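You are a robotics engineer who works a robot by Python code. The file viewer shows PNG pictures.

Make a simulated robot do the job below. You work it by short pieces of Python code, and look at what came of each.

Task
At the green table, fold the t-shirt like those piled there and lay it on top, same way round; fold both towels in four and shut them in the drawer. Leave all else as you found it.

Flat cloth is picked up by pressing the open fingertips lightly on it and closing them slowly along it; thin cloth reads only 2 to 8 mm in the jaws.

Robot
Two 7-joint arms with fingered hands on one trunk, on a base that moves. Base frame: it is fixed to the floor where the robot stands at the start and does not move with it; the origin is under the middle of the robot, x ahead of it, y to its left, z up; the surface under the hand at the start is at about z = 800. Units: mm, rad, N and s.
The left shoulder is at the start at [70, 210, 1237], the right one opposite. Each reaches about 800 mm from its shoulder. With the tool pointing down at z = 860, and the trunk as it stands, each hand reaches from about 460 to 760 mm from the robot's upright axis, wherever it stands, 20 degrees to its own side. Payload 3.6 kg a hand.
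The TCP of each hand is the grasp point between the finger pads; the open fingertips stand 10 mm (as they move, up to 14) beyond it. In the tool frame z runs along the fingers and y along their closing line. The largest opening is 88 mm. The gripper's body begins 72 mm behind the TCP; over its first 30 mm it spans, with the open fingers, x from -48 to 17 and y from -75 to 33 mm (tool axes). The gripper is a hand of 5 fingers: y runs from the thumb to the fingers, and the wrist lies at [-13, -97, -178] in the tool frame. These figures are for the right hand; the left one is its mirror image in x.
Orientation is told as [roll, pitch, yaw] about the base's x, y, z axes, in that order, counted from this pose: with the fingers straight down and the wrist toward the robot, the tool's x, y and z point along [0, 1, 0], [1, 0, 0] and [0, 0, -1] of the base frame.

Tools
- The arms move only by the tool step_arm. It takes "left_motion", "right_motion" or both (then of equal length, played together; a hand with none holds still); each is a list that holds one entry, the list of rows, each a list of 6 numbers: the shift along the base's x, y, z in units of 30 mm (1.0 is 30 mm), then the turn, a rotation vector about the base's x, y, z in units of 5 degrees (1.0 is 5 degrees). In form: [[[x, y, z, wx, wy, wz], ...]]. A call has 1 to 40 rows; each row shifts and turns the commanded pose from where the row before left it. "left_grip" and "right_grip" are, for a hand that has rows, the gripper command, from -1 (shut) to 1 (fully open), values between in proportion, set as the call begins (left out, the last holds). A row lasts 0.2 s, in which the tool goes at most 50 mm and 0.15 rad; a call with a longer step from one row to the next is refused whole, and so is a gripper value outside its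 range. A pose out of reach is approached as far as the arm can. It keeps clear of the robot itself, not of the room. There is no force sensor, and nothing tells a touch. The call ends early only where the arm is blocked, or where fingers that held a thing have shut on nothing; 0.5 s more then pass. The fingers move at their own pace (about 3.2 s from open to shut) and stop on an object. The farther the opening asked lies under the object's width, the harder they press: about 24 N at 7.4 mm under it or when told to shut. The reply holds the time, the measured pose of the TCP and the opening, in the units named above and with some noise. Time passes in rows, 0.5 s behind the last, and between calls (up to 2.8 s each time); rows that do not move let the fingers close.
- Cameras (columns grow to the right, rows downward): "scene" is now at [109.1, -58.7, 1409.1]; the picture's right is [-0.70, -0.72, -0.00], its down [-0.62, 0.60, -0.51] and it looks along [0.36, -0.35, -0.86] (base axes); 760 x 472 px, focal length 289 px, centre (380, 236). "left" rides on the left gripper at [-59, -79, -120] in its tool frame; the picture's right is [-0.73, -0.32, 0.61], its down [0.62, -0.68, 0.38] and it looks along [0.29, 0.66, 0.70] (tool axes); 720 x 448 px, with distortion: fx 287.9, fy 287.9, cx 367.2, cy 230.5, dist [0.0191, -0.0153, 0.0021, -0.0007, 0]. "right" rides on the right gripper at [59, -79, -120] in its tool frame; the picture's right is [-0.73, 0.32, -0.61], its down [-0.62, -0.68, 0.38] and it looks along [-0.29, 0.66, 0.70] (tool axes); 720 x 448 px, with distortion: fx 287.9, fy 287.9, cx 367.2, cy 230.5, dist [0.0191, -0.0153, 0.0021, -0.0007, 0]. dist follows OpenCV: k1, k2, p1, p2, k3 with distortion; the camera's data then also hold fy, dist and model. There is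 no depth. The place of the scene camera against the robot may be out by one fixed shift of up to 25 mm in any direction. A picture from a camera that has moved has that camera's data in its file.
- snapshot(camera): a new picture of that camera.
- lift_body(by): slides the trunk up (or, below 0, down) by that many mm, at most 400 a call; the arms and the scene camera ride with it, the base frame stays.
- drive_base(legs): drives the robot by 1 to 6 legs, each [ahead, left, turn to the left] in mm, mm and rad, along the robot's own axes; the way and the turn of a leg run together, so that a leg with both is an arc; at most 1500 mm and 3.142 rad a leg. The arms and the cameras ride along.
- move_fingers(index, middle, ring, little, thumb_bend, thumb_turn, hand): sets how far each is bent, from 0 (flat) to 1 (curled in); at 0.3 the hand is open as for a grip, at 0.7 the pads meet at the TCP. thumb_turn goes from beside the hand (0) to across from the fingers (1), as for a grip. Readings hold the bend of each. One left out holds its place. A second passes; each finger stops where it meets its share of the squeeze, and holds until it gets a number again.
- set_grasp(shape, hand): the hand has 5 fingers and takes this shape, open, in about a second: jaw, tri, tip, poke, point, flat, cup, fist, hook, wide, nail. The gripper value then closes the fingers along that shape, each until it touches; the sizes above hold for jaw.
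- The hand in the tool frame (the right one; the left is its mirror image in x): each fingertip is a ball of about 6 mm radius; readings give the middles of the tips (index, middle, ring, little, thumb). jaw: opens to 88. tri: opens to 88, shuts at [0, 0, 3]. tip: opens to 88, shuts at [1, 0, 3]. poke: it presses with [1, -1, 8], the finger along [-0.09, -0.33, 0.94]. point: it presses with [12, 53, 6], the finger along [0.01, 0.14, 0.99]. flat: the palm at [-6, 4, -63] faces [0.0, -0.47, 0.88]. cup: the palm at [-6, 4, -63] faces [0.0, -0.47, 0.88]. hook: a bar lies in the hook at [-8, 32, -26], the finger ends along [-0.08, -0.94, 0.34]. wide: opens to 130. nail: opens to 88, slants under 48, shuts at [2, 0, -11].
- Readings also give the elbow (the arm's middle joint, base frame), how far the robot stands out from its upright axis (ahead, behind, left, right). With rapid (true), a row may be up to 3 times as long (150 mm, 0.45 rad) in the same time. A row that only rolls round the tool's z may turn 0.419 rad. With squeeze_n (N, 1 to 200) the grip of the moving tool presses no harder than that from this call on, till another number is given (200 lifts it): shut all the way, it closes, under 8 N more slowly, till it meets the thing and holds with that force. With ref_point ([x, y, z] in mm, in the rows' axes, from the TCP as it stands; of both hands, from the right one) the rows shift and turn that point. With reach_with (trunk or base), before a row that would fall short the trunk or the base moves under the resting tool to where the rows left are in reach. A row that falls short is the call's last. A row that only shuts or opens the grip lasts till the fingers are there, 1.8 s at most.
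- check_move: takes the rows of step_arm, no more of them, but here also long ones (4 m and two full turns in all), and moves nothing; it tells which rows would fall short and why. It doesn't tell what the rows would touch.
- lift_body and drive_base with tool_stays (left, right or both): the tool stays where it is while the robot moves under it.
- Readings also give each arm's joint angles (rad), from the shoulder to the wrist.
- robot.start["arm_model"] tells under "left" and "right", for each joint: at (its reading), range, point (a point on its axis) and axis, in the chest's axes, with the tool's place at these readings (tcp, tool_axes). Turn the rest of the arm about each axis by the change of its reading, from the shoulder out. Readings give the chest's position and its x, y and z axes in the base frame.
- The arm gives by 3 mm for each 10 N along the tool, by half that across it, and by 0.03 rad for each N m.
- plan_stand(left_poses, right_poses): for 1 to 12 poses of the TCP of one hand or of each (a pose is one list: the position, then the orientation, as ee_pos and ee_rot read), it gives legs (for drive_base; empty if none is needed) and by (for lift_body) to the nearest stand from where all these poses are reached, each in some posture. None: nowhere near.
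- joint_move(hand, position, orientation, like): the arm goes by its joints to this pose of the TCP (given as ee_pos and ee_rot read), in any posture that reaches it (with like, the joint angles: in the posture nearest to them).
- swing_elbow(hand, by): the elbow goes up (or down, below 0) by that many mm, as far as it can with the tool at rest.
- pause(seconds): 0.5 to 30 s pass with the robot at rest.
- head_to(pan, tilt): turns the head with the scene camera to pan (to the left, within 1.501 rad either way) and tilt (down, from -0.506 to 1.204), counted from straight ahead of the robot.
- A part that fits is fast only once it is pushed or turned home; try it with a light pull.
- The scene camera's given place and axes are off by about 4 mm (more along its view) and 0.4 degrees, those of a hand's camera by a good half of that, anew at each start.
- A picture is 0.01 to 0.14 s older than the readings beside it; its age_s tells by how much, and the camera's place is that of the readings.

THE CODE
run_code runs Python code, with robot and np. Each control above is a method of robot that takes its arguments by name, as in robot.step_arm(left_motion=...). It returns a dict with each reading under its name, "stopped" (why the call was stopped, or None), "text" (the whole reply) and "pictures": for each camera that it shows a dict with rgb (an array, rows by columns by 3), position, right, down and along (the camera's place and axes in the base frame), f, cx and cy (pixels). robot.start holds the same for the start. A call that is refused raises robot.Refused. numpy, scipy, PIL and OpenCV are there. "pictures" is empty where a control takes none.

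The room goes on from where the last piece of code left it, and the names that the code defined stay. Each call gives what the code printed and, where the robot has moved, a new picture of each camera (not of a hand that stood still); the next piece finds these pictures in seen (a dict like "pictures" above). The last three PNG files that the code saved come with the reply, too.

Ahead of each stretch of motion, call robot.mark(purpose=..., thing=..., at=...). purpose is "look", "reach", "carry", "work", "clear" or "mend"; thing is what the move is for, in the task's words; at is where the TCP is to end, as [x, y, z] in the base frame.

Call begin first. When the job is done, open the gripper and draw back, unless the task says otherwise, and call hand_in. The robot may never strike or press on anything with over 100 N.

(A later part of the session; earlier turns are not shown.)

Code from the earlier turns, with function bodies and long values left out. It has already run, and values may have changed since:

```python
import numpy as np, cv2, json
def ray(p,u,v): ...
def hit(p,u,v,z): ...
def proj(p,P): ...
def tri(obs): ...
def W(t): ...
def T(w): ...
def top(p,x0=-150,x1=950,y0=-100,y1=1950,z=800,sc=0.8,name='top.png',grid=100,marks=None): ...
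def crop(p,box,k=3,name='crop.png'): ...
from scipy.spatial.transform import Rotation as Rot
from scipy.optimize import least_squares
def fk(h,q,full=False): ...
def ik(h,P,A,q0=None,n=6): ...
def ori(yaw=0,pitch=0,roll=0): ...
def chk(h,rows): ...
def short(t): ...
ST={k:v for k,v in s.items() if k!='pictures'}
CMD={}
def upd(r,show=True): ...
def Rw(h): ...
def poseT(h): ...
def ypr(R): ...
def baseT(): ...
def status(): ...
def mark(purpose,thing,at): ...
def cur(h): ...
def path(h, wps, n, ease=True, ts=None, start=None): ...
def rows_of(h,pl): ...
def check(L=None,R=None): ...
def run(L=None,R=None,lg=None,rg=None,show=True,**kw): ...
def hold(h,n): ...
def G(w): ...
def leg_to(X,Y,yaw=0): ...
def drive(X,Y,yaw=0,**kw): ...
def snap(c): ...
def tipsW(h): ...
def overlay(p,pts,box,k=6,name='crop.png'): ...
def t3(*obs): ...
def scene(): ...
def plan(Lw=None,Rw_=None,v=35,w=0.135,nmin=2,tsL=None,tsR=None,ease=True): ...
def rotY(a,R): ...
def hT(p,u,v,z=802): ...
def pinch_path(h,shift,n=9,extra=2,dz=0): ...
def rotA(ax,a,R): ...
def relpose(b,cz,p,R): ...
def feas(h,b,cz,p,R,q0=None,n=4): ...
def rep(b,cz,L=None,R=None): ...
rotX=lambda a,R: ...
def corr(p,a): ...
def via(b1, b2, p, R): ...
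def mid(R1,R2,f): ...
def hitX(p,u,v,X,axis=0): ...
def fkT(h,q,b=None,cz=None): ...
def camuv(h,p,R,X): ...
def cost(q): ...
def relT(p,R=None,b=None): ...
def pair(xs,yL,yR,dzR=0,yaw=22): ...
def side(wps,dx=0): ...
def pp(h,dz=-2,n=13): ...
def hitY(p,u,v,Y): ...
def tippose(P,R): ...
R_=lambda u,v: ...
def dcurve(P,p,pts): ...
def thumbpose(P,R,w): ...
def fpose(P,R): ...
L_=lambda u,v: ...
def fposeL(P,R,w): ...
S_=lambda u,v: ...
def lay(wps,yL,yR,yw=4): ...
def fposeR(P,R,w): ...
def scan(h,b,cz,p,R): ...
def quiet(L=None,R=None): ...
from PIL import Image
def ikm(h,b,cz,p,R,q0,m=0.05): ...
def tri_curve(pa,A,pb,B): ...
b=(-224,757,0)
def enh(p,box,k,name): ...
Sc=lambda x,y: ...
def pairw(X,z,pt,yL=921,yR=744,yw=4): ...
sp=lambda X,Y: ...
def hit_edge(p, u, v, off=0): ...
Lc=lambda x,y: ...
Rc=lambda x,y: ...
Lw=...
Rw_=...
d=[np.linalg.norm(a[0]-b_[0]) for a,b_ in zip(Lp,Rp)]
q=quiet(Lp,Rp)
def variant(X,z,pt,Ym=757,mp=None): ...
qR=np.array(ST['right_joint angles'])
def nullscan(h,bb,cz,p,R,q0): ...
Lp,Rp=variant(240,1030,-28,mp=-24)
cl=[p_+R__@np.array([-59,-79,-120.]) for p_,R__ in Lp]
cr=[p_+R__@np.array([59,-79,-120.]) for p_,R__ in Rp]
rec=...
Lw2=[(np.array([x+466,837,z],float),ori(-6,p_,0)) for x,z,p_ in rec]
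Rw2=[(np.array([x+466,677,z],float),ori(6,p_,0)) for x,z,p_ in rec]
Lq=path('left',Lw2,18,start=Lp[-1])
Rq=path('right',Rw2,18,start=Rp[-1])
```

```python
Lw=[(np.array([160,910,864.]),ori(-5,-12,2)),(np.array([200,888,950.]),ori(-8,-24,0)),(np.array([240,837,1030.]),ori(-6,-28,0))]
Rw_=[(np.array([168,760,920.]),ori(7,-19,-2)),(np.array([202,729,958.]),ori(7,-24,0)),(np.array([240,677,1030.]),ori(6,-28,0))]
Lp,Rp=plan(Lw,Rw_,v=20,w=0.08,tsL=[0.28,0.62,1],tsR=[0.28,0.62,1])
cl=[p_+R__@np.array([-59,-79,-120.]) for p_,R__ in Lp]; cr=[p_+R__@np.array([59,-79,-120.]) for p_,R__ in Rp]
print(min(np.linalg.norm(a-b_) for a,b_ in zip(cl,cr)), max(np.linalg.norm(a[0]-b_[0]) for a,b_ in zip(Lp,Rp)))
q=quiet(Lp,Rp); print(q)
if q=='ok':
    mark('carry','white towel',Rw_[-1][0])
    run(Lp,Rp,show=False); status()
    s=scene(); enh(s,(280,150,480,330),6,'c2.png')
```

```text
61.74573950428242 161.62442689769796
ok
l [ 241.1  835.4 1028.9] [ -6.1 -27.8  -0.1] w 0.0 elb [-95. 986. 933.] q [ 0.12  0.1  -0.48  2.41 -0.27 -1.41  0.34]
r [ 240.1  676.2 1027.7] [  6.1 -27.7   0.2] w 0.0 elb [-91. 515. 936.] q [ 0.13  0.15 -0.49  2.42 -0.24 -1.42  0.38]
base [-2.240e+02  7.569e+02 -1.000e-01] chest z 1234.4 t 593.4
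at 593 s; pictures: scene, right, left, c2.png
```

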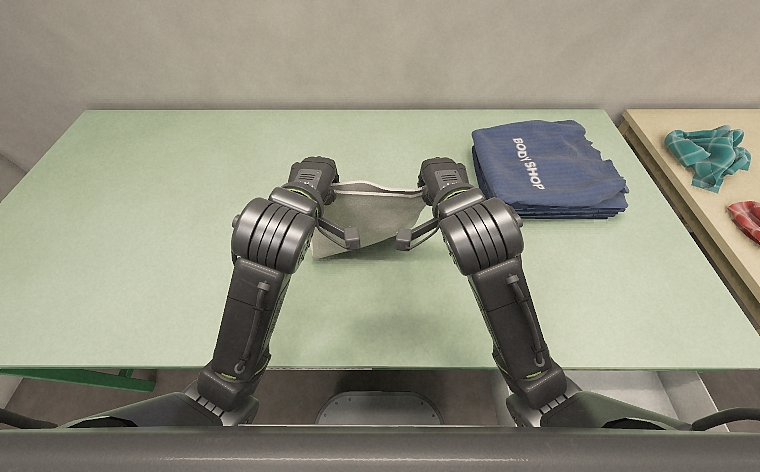

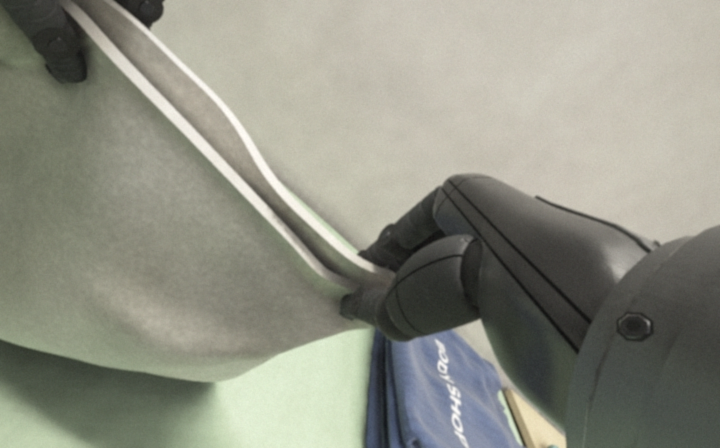

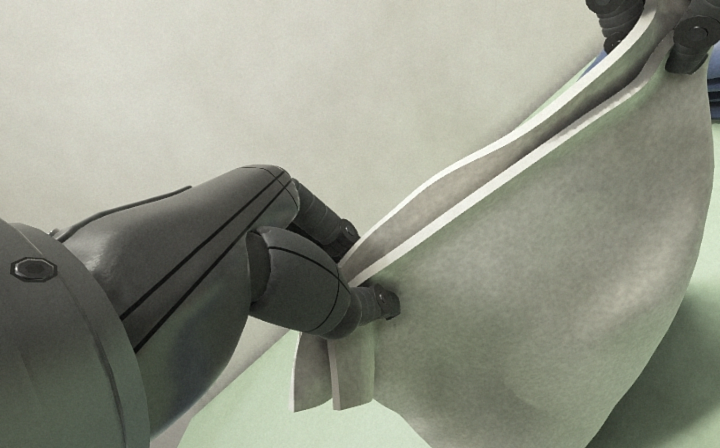

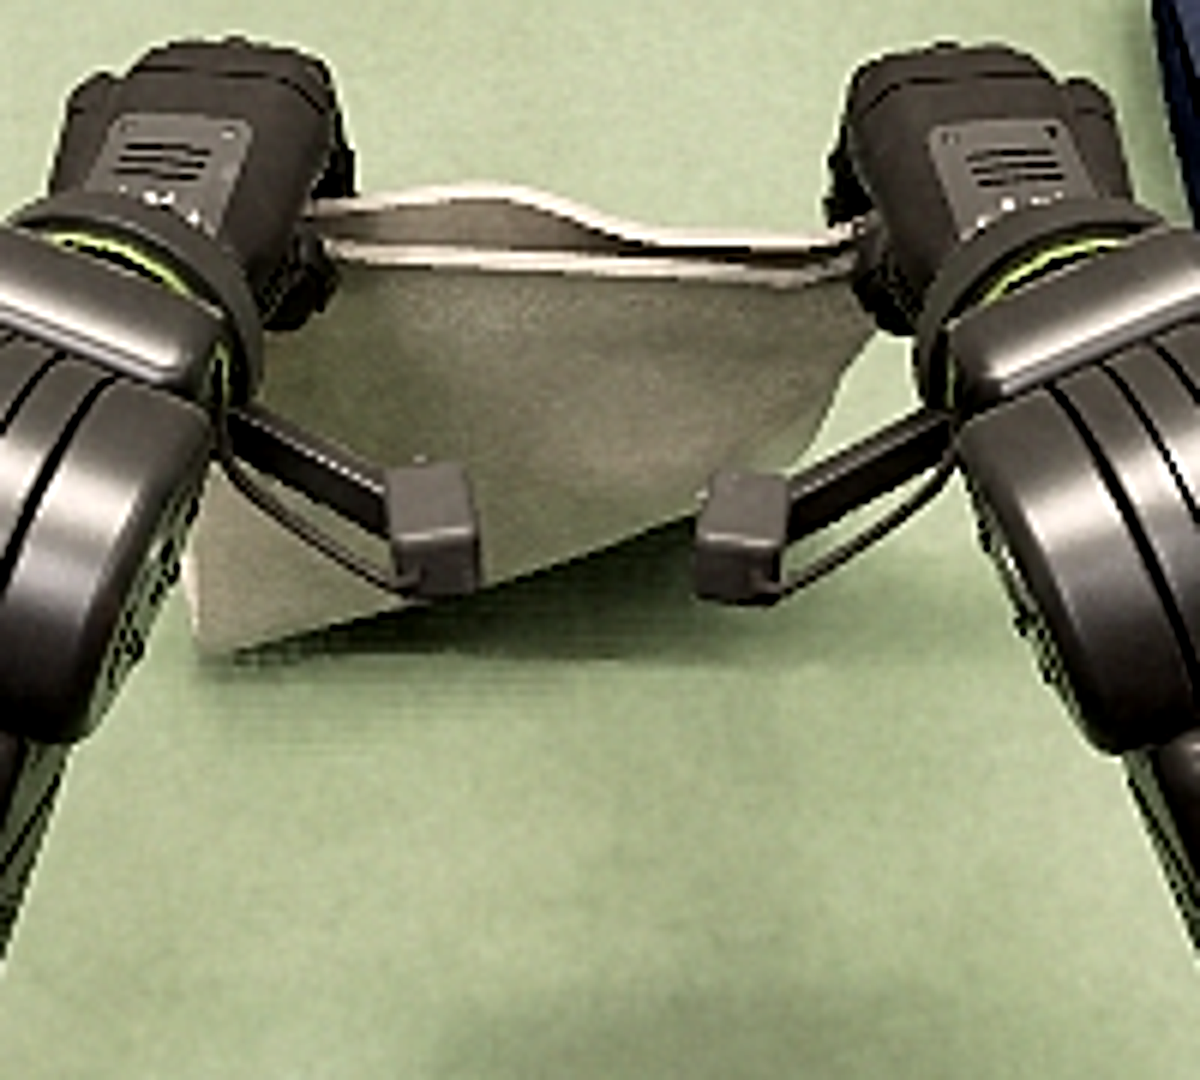

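```python
mark('carry','white towel',np.array([-226,174,1028.]))
res=robot.drive_base(legs=[[-300,0,0],[-166,-503,0]]); upd(res); CMD.clear()
print(res['stopped'])
s=scene(); l=snap('left'); r=snap('right')
Image.fromarray(s['rgb']).resize((1520,944)).save('s.png')
```

```text
l [-226.7  334.8 1028.5] [ -5.7 -27.8  -0.2] w 0.0 elb [-563.  483.  933.] q [ 0.12  0.1  -0.48  2.41 -0.27 -1.41  0.34]
r [-226.4  176.  1027.4] [  6.4 -27.9   0.1] w 0.0 elb [-558.   11.  935.] q [ 0.13  0.15 -0.49  2.42 -0.24 -1.41  0.39]
base [-6.927e+02  2.574e+02  2.000e-01] chest z 1234.5 t 598.3
None
at 598 s; pictures: scene, right, left, s.png
```

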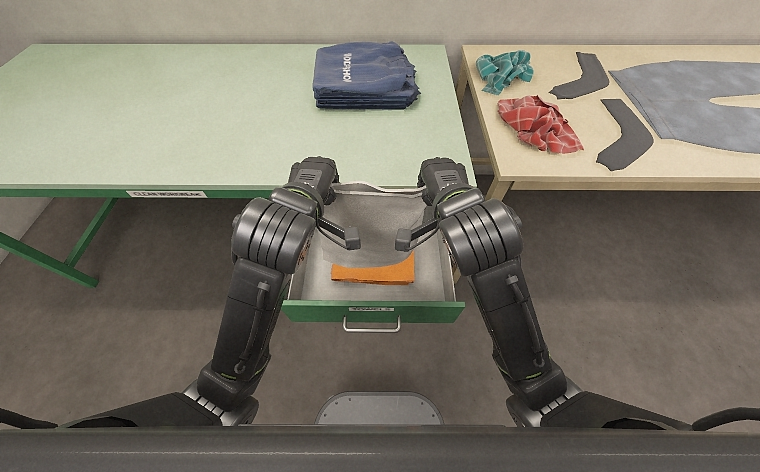

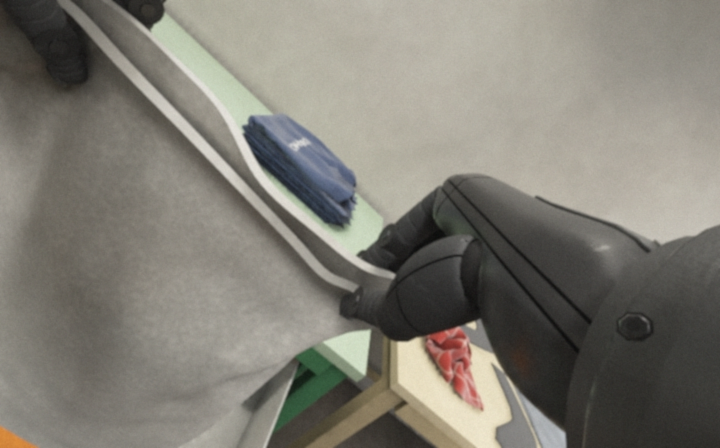

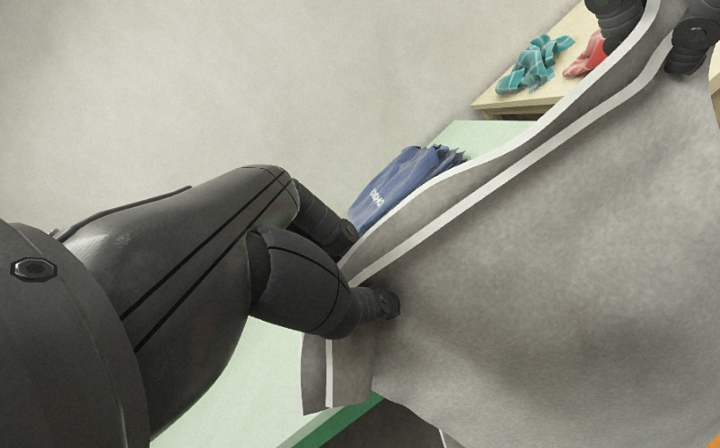

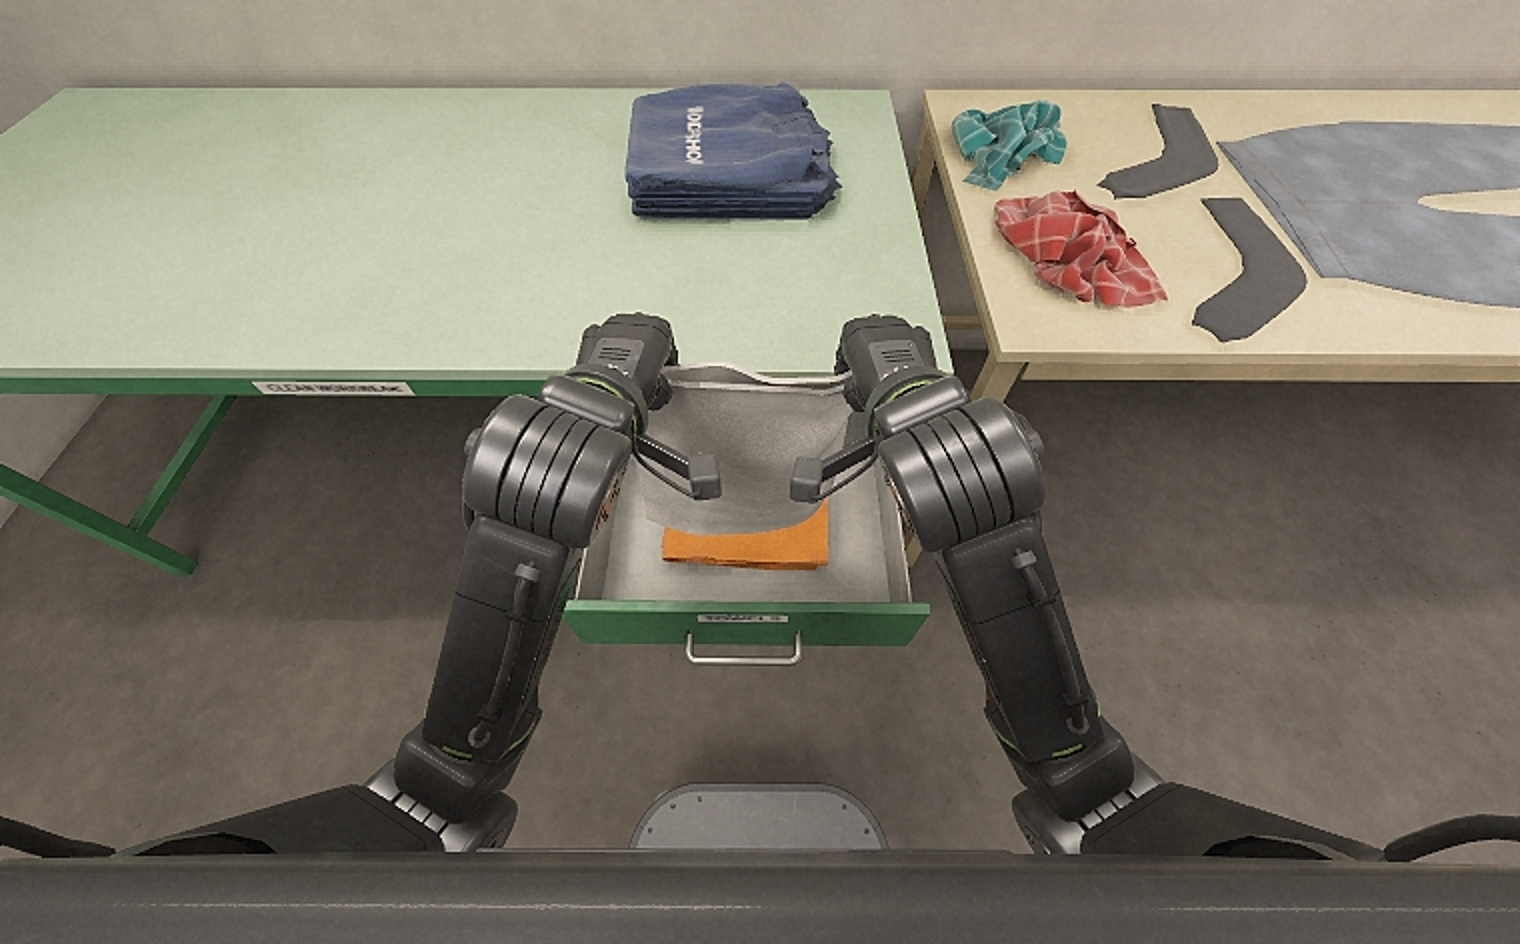

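```python
s=scene(); l=snap('left'); r=snap('right')
enh(s,(295,170,465,300),8,'c2.png')
enh(l,(280,200,720,448),3,'c.png')
enh(r,(0,200,420,448),3,'c3.png')
```

```text
at 600 s; pictures: c2.png, c.png, c3.png
```

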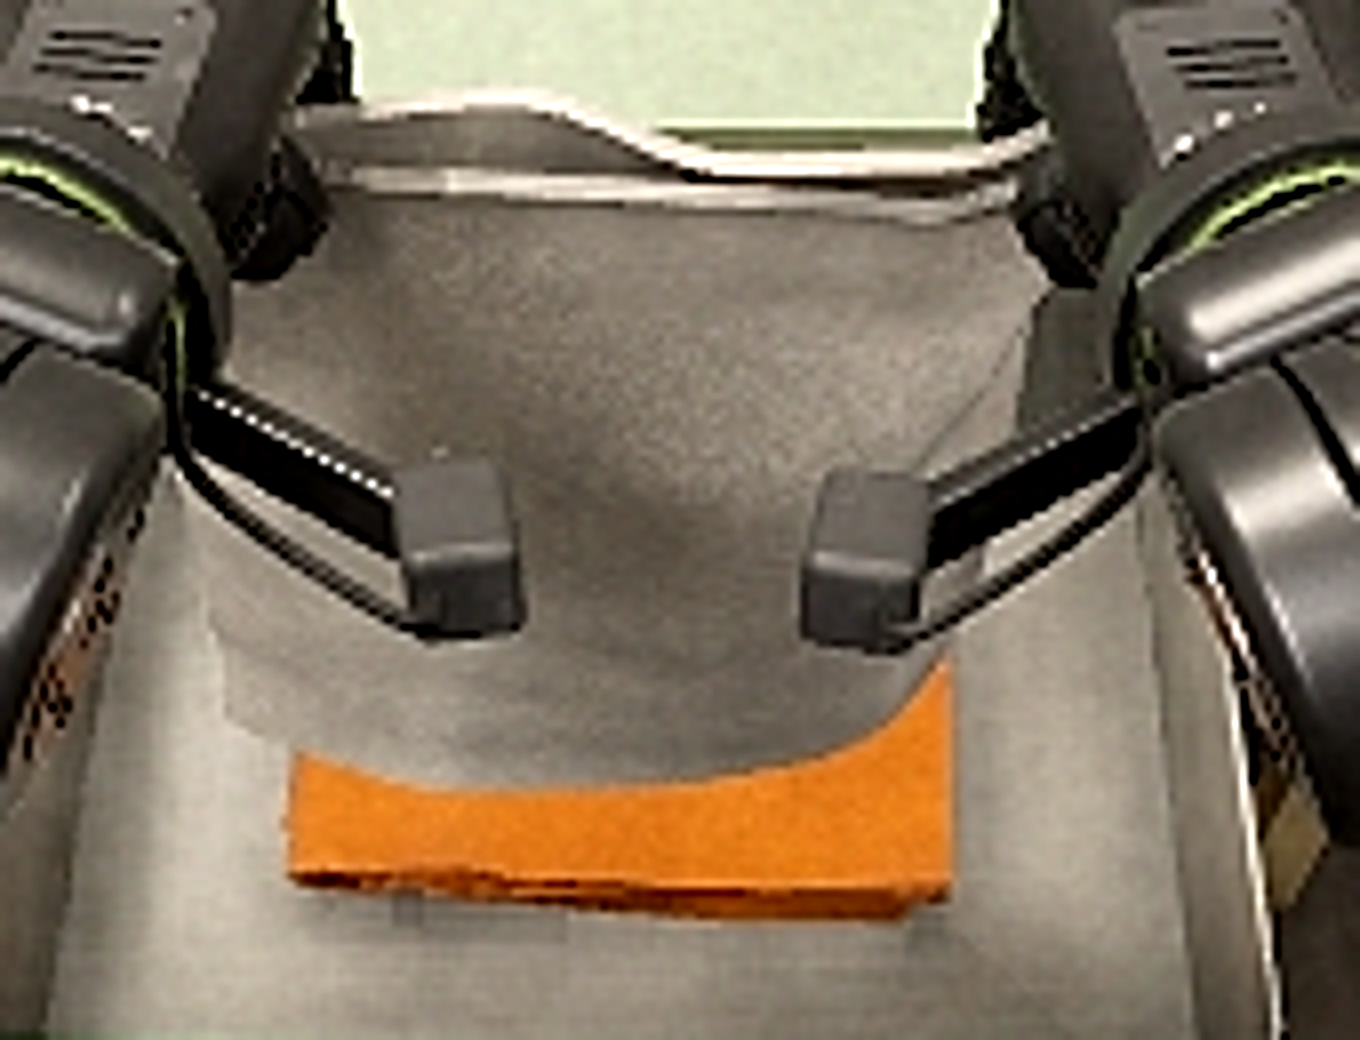

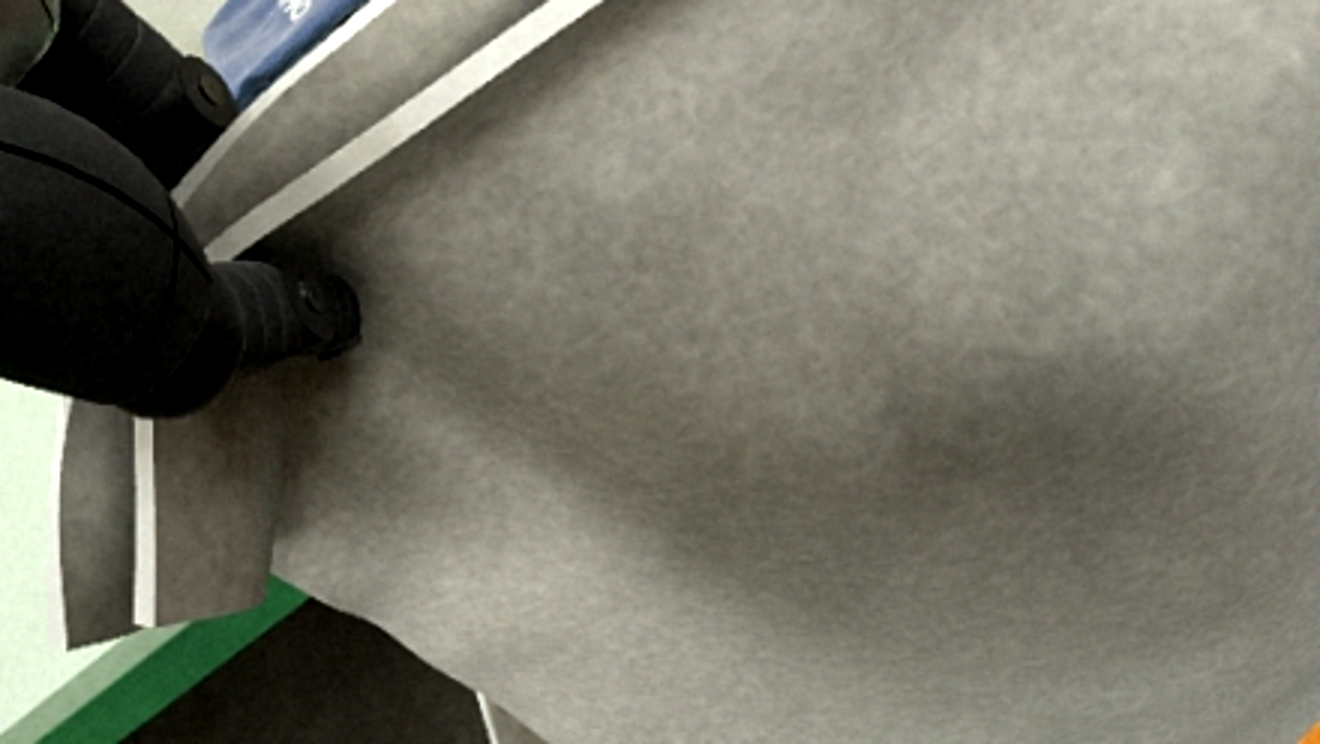

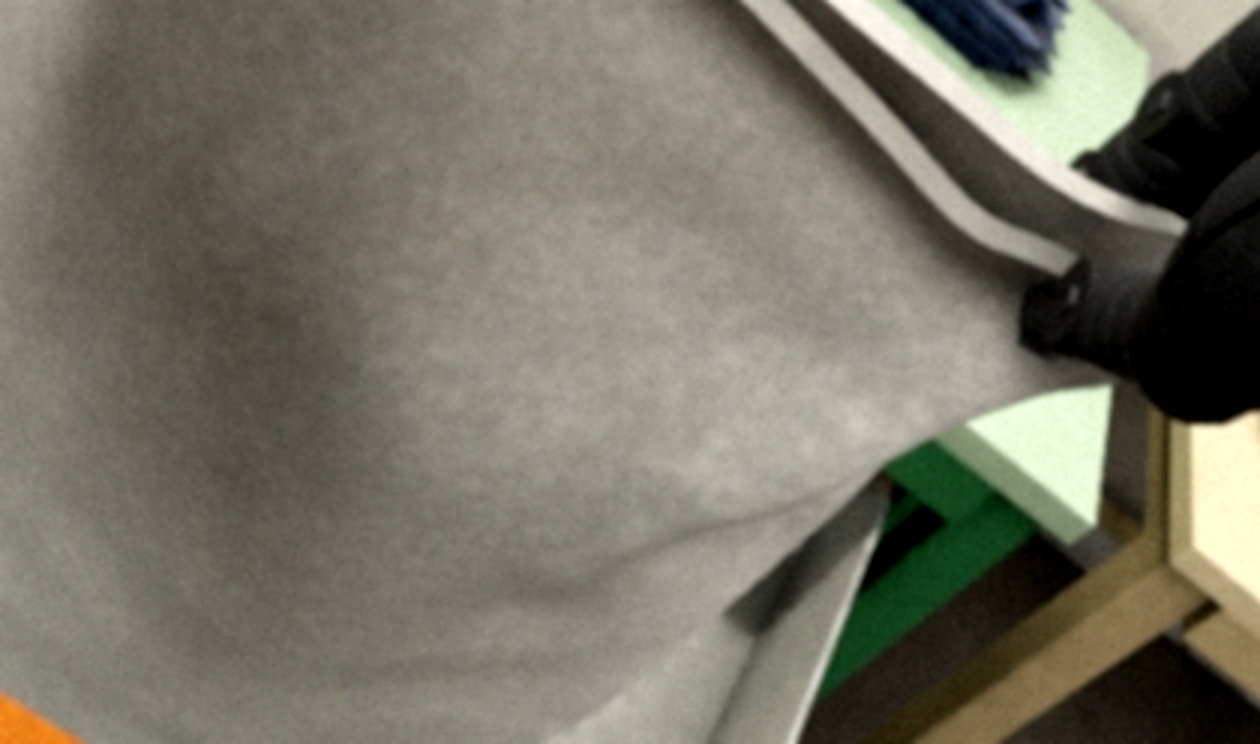

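```python
def lay2(rec,yL=336,yR=176,yw=6):
    return [(np.array([x,yL,z],float),ori(-yw,p_,0)) for x,z,p_ in rec],[(np.array([x,yR,z],float),ori(yw,p_,0)) for x,z,p_ in rec]
Lw,Rw_=lay2([(-243,965,-22),(-232,935,-18),(-200,912,-16),(-168,885,-15)])
Lp,Rp=plan(Lw,Rw_,v=15,w=0.08)
q=quiet(Lp,Rp); print(len(Lp),q)
if q=='ok':
    mark('work','white towel',Rw_[-1][0])
    run(Lp,Rp,show=False); status()
    s=scene(); l=snap('left'); r=snap('right')
    enh(s,(295,170,465,310),8,'c2.png')
```

```text
16 ok
l [-168.1  334.3  885.7] [ -5.8 -15.    0.2] w 0.0 elb [-540.  514.  943.] q [ 0.2   0.21 -0.53  1.92 -0.13 -1.18  0.51]
r [-168.3  174.9  885. ] [  5.9 -15.   -0.1] w 0.0 elb [-542.   -2.  941.] q [ 0.18  0.2  -0.5   1.93 -0.14 -1.17  0.49]
base [-6.927e+02  2.572e+02  2.000e-01] chest z 1234.5 t 603.2
at 603 s; pictures: scene, right, left, c2.png
```

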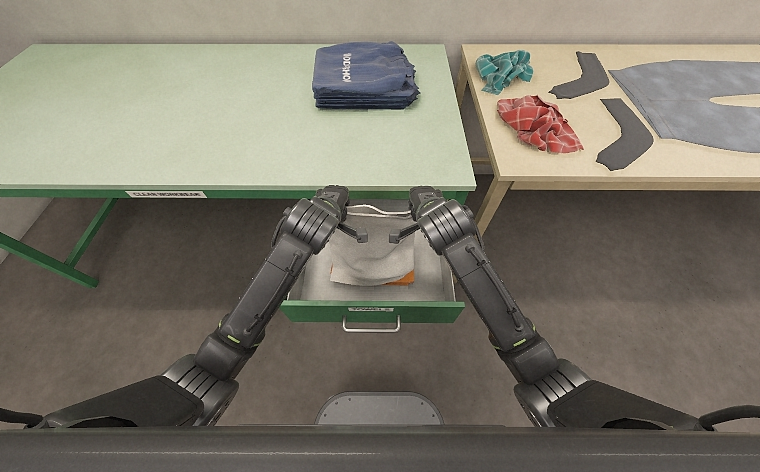

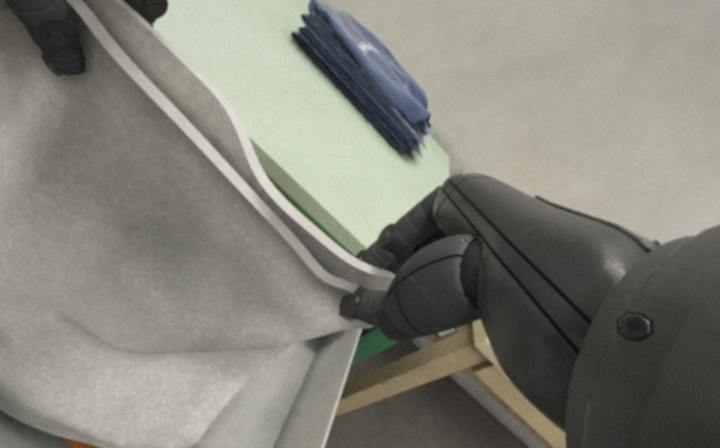

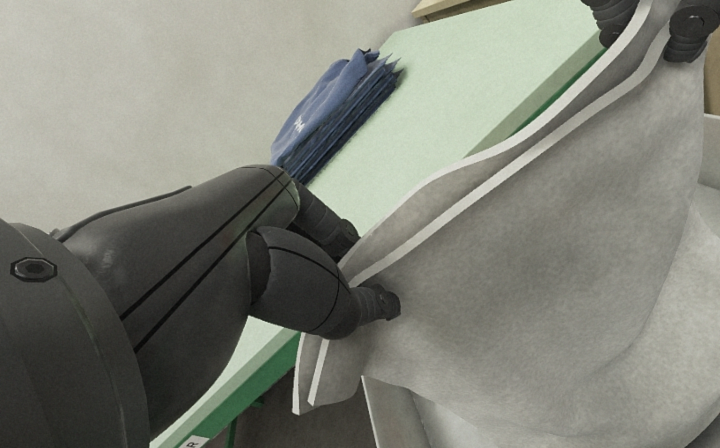

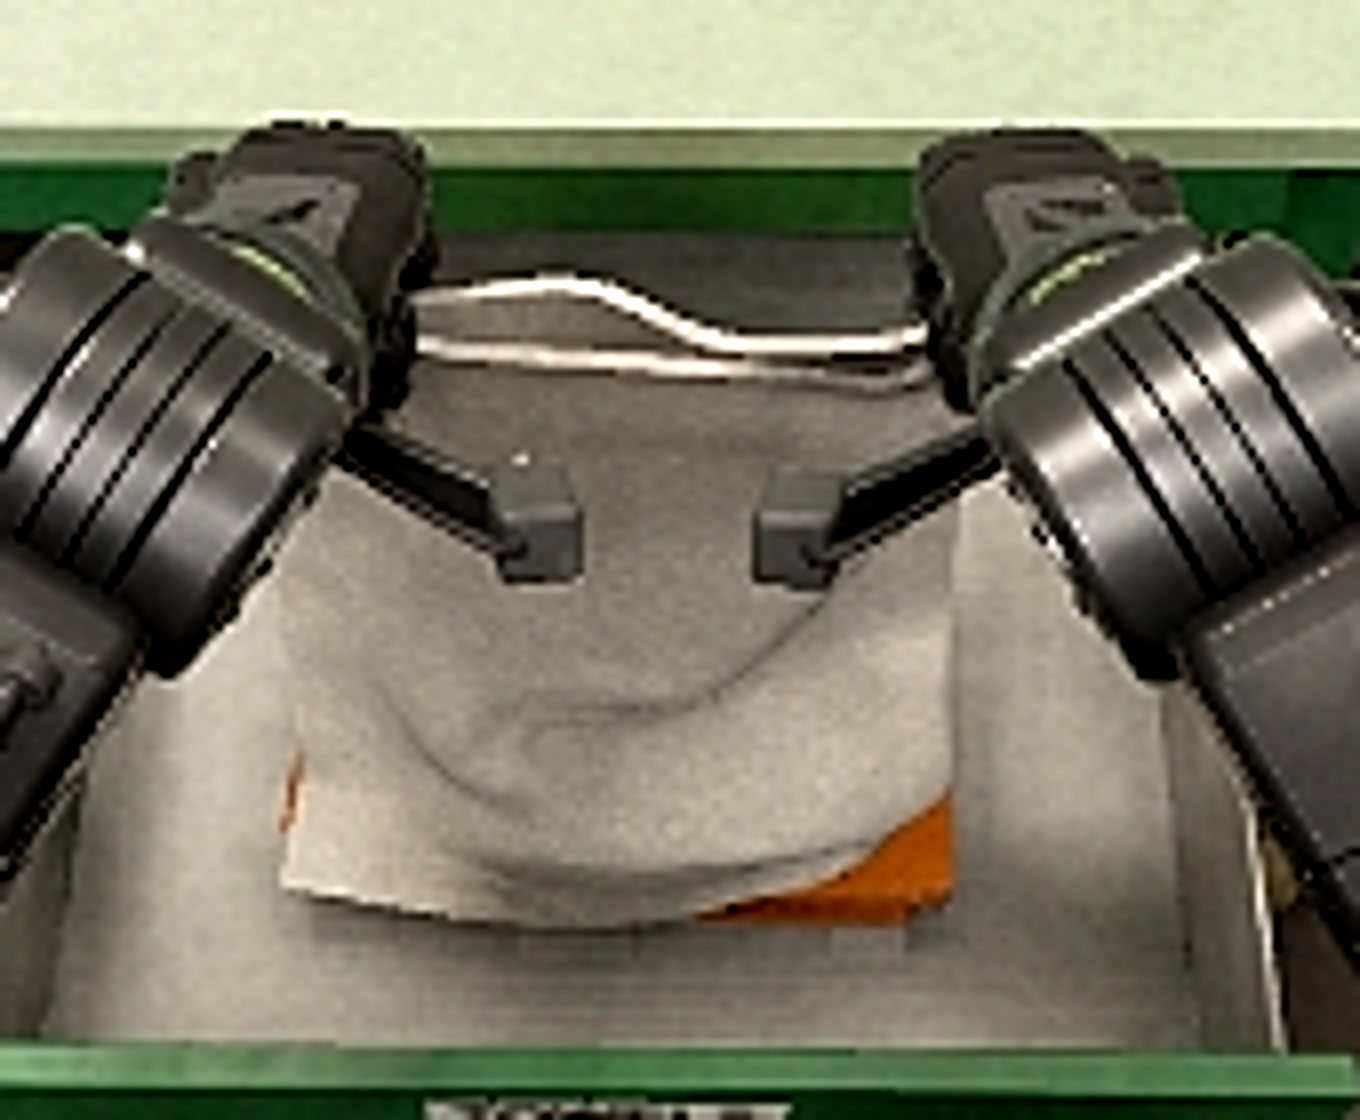

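```python
Lw,Rw_=lay2([(-112,860,-15),(-60,832,-16)])
Lp,Rp=plan(Lw,Rw_,v=15,w=0.08)
q=quiet(Lp,Rp); print(len(Lp),q)
if q=='ok':
    mark('work','white towel',Rw_[-1][0])
    run(Lp,Rp,show=False); status()
    s=scene(); l=snap('left'); r=snap('right')
    enh(s,(295,170,465,310),8,'c2.png')
    top(s,-330,20,60,480,z=648,sc=2.6,grid=50)
```

```text
11 ok
l [-60.5 334.2 832.2] [ -6.1 -16.    0.3] w 0.0 elb [-459.  505.  979.] q [ 0.5   0.18 -0.64  1.34 -0.06 -0.84  0.62]
r [-60.4 174.2 832.1] [  5.8 -16.1  -0.1] w 0.0 elb [-455.   -3.  981.] q [ 0.51  0.22 -0.67  1.35 -0.05 -0.85  0.67]
base [-6.927e+02  2.572e+02  2.000e-01] chest z 1234.4 t 606.5
at 607 s; pictures: scene, right, left, c2.png, top.png
```

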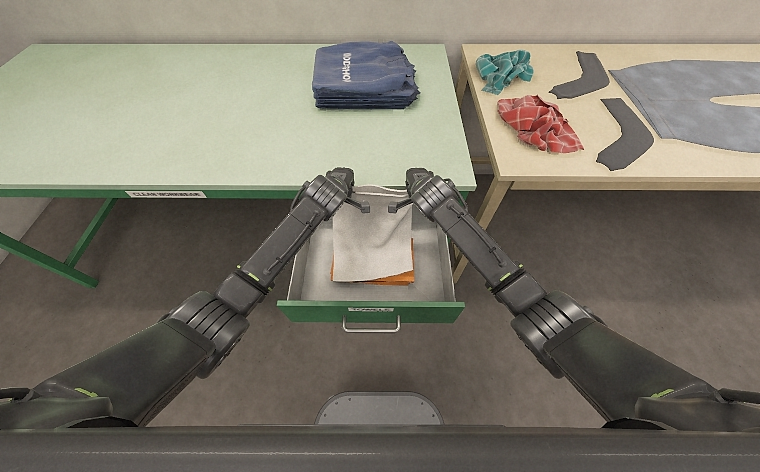

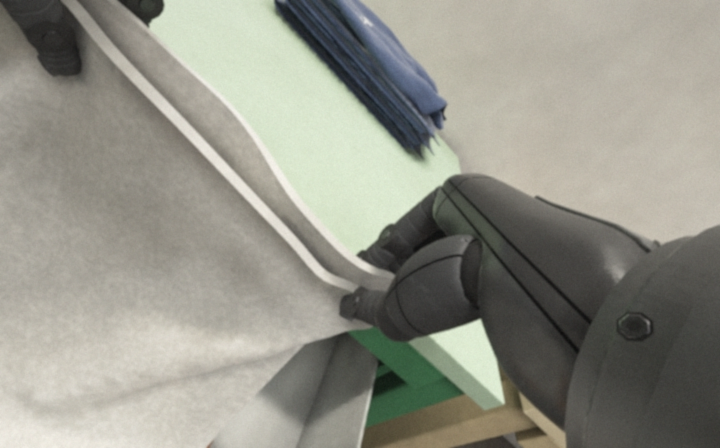

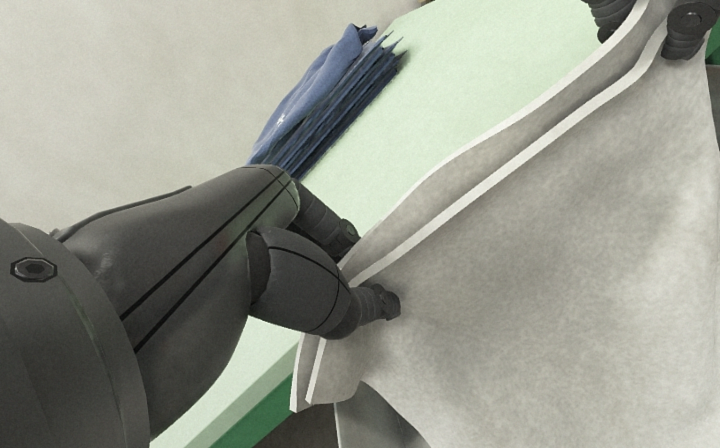

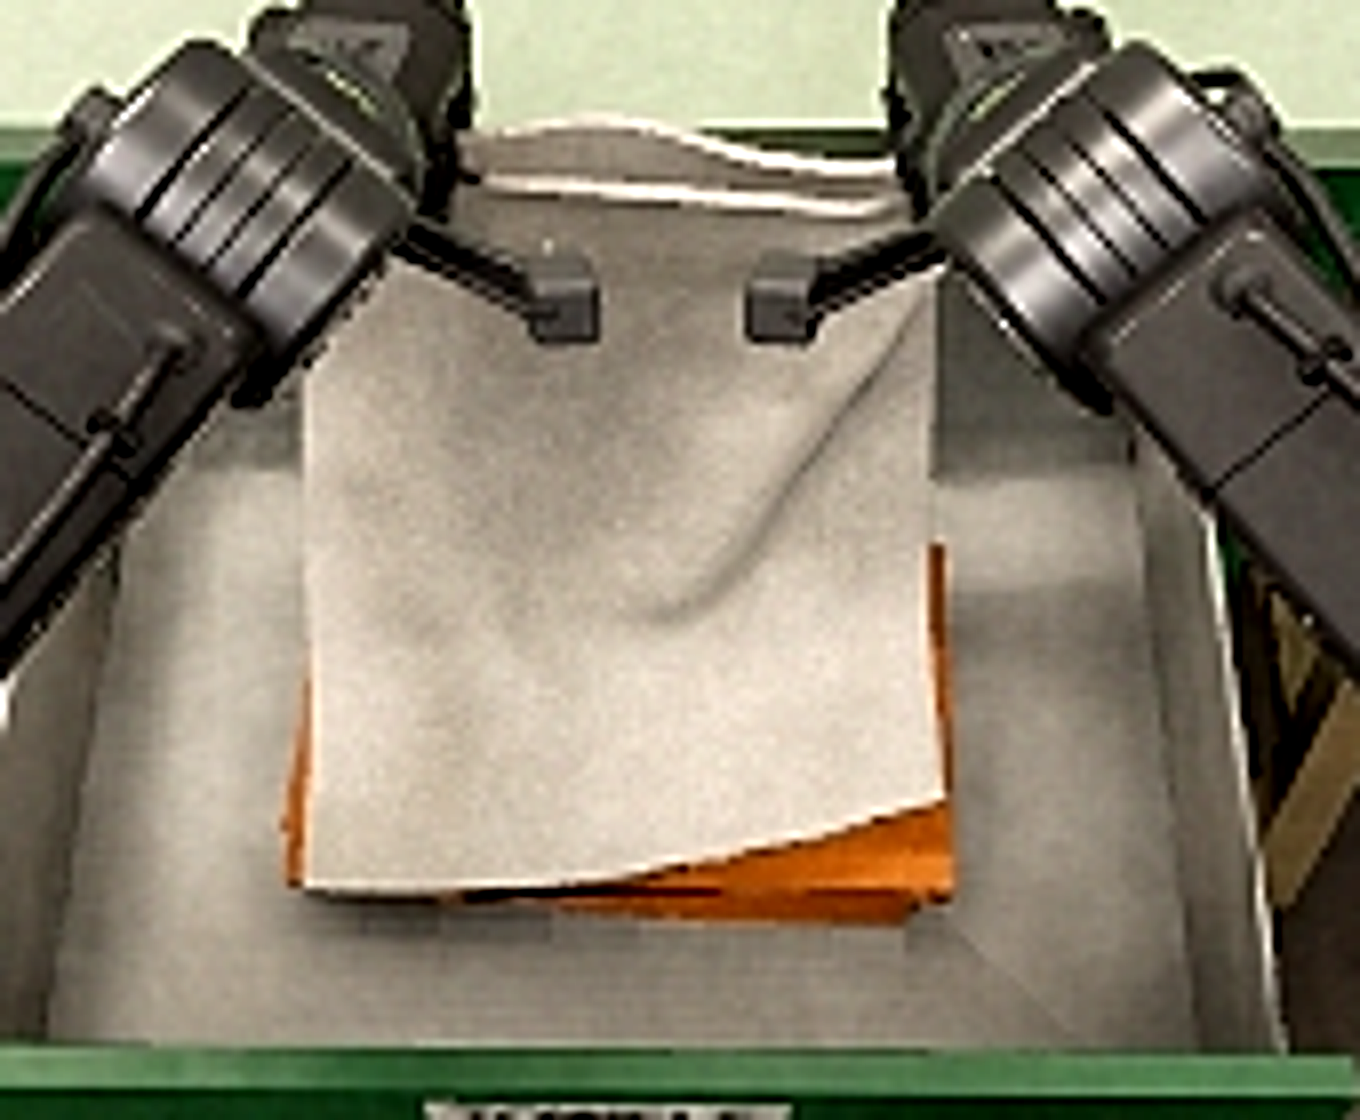

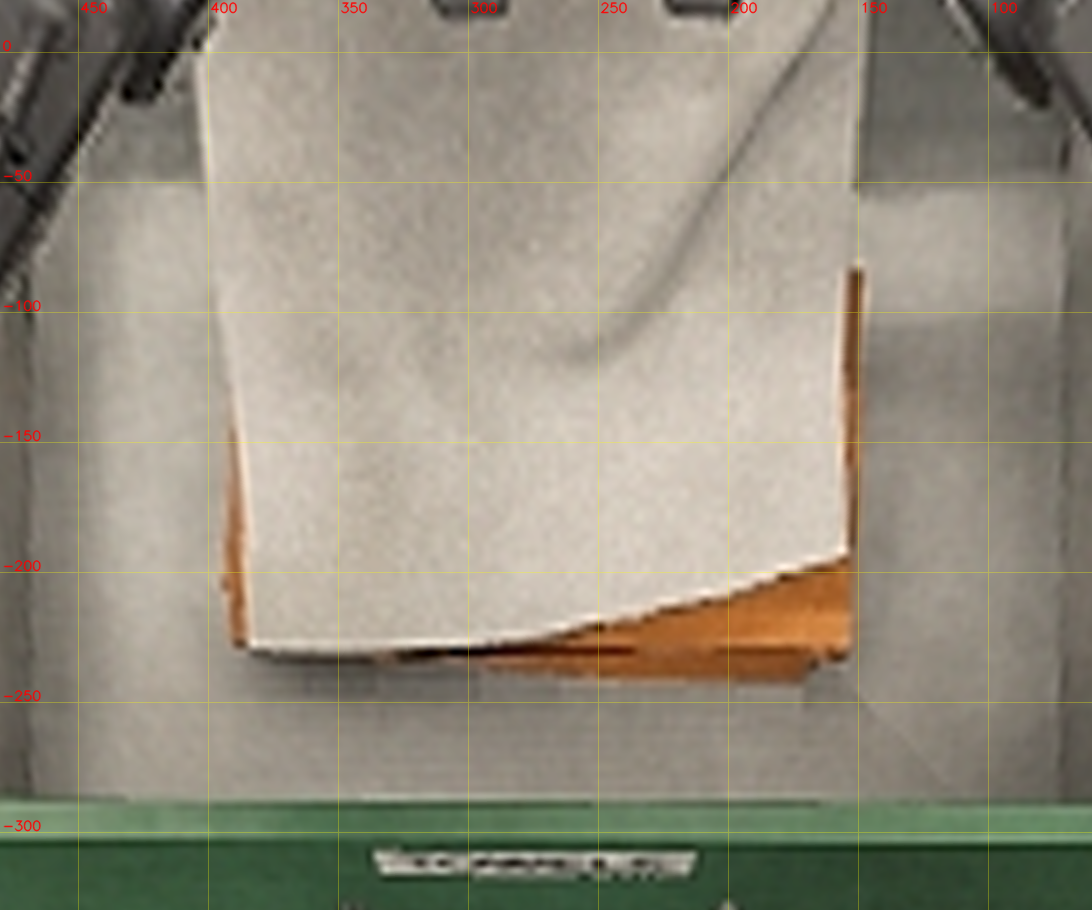

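```python
Lw,Rw_=lay2([(-40,857,-16)])
Lp,Rp=plan(Lw,Rw_,v=8,w=0.08)
q=quiet(Lp,Rp); print(len(Lp),q)
if q=='ok':
    mark('work','white towel',Rw_[-1][0])
    run(Lp,Rp,show=False); status()
    s=scene(); l=snap('left'); r=snap('right')
    enh(s,(315,200,435,300),11,'c2.png')
    top(s,-330,20,60,480,z=648,sc=2.6,grid=50)
```

```text
6 ok
l [-40.  334.4 857.4] [ -6.1 -16.    0.2] w 0.0 elb [-440.  501.  991.] q [ 0.58  0.17 -0.63  1.31 -0.   -0.88  0.58]
r [-40.8 174.9 856.8] [  5.8 -16.1  -0.1] w 0.0 elb [-437.    1.  993.] q [ 0.58  0.2  -0.66  1.32 -0.   -0.88  0.62]
base [-6.927e+02  2.572e+02  2.000e-01] chest z 1234.4 t 608.2
at 608 s; pictures: scene, right, left, c2.png, top.png
```

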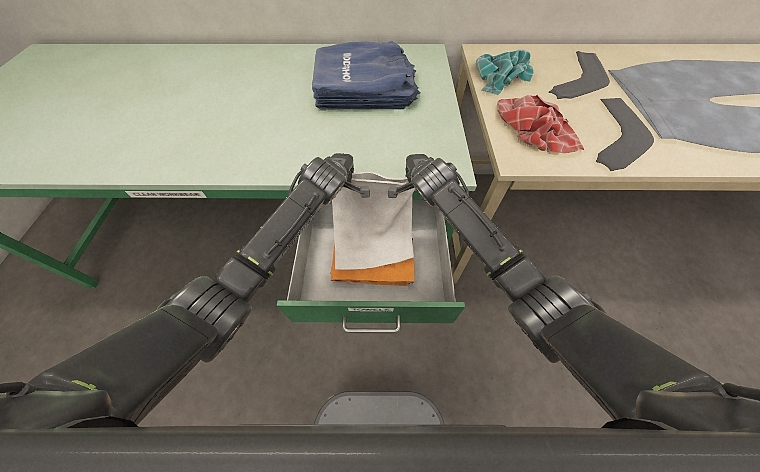

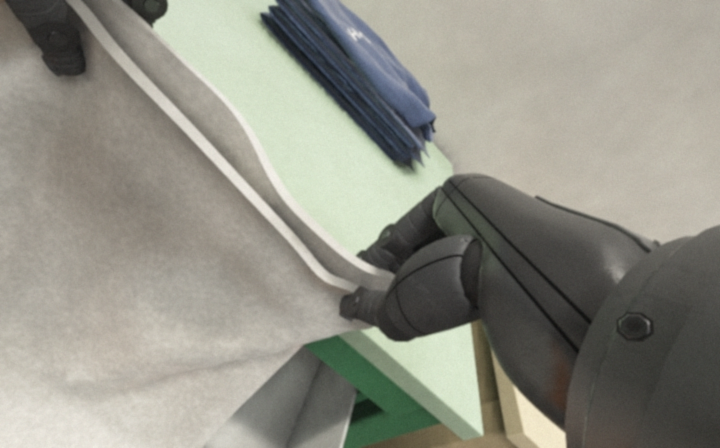

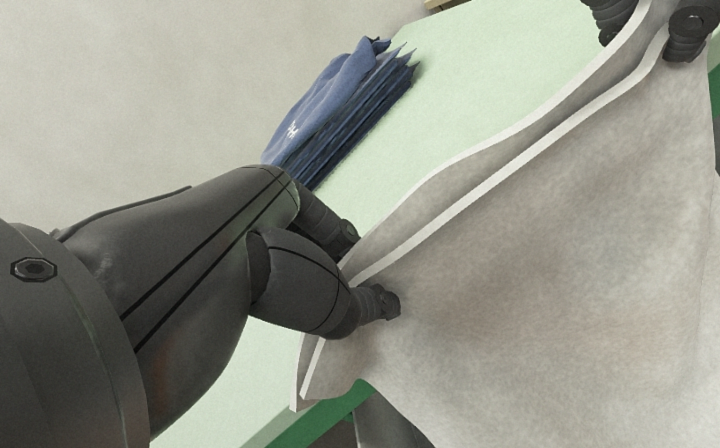

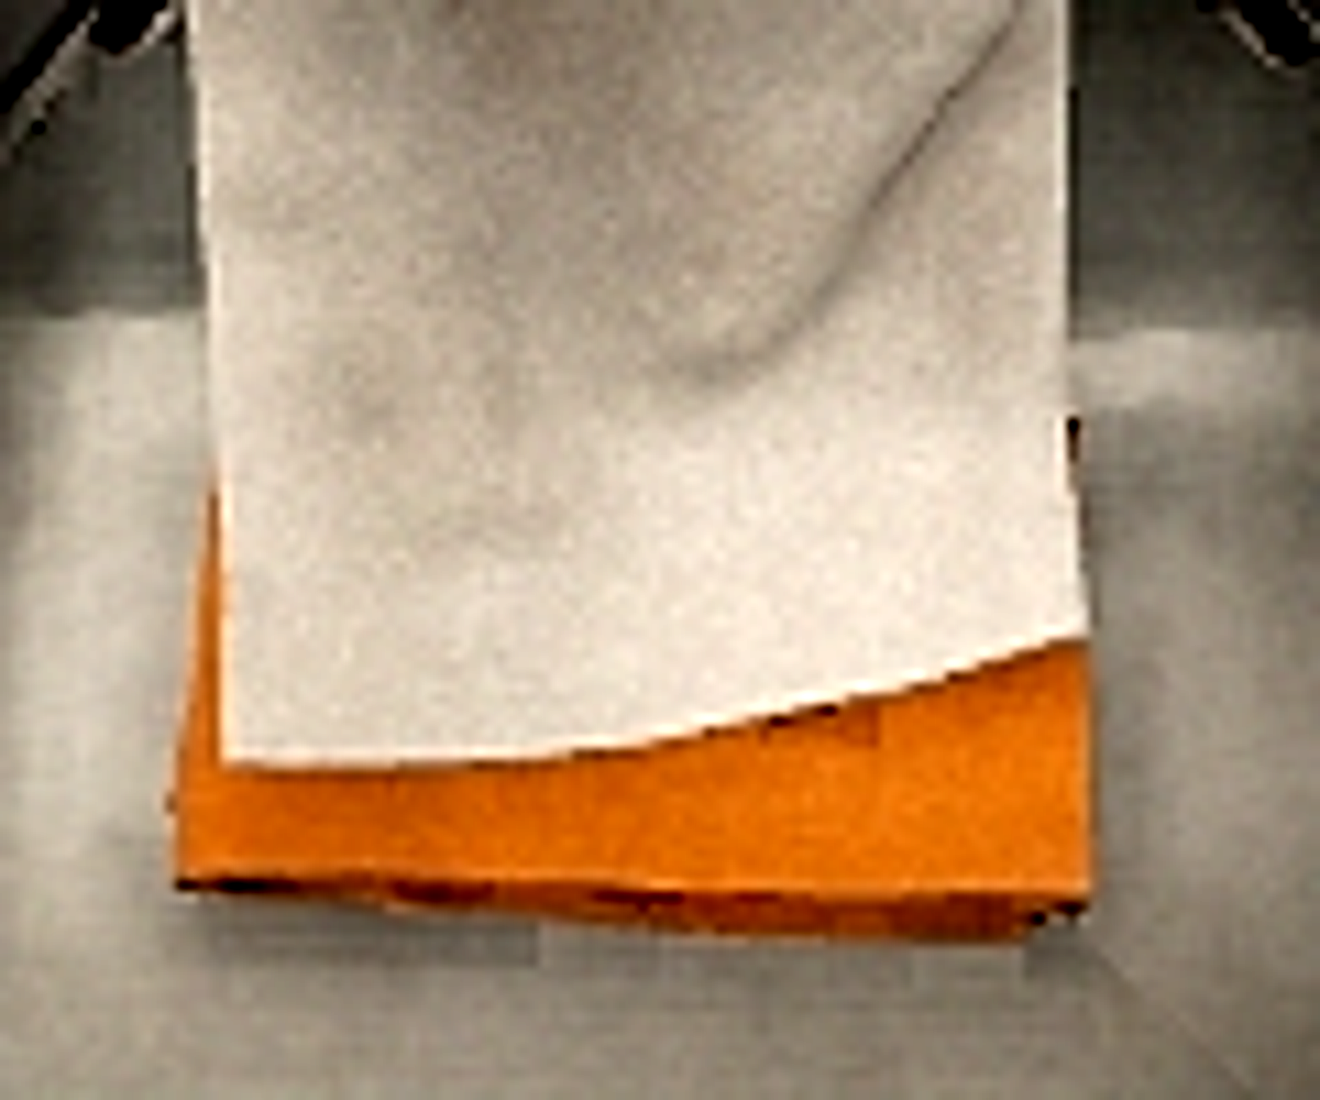

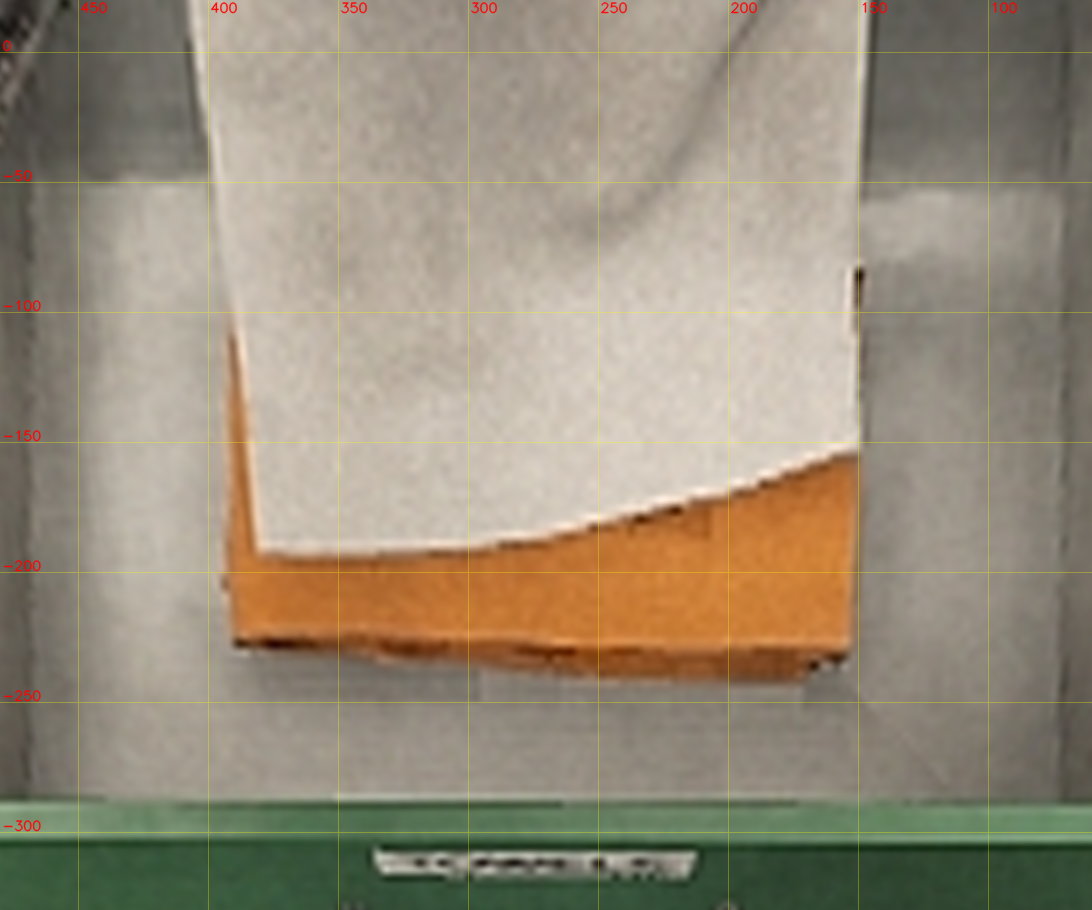

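```python
Lw,Rw_=lay2([(-54,822,-16),(-62,790,-16),(-82,762,-16),(-118,728,-14)])
Lp,Rp=plan(Lw,Rw_,v=14,w=0.08)
q=quiet(Lp,Rp); print(len(Lp),q)
if q=='ok':
    mark('work','white towel',Rw_[-1][0])
    run(Lp,Rp,show=False); status()
    s=scene(); l=snap('left'); r=snap('right')
    enh(s,(305,200,445,310),9,'c2.png')
    enh(l,(280,0,720,448),3,'c.png')
    enh(r,(0,0,440,448),3,'c3.png')
```

```text
15 ok
l [-117.9  334.6  728.7] [ -6.  -14.3   0.1] w 0.0 elb [-507.  491.  951.] q [ 0.32  0.14 -0.61  1.22 -0.26 -0.63  0.72]
r [-118.3  175.1  728.3] [  5.7 -14.1   0.3] w 0.0 elb [-504.   11.  953.] q [ 0.33  0.17 -0.64  1.23 -0.25 -0.64  0.77]
base [-6.927e+02  2.572e+02  2.000e-01] chest z 1234.4 t 611.9
at 612 s; pictures: scene, right, left, c2.png, c.png, c3.png
```

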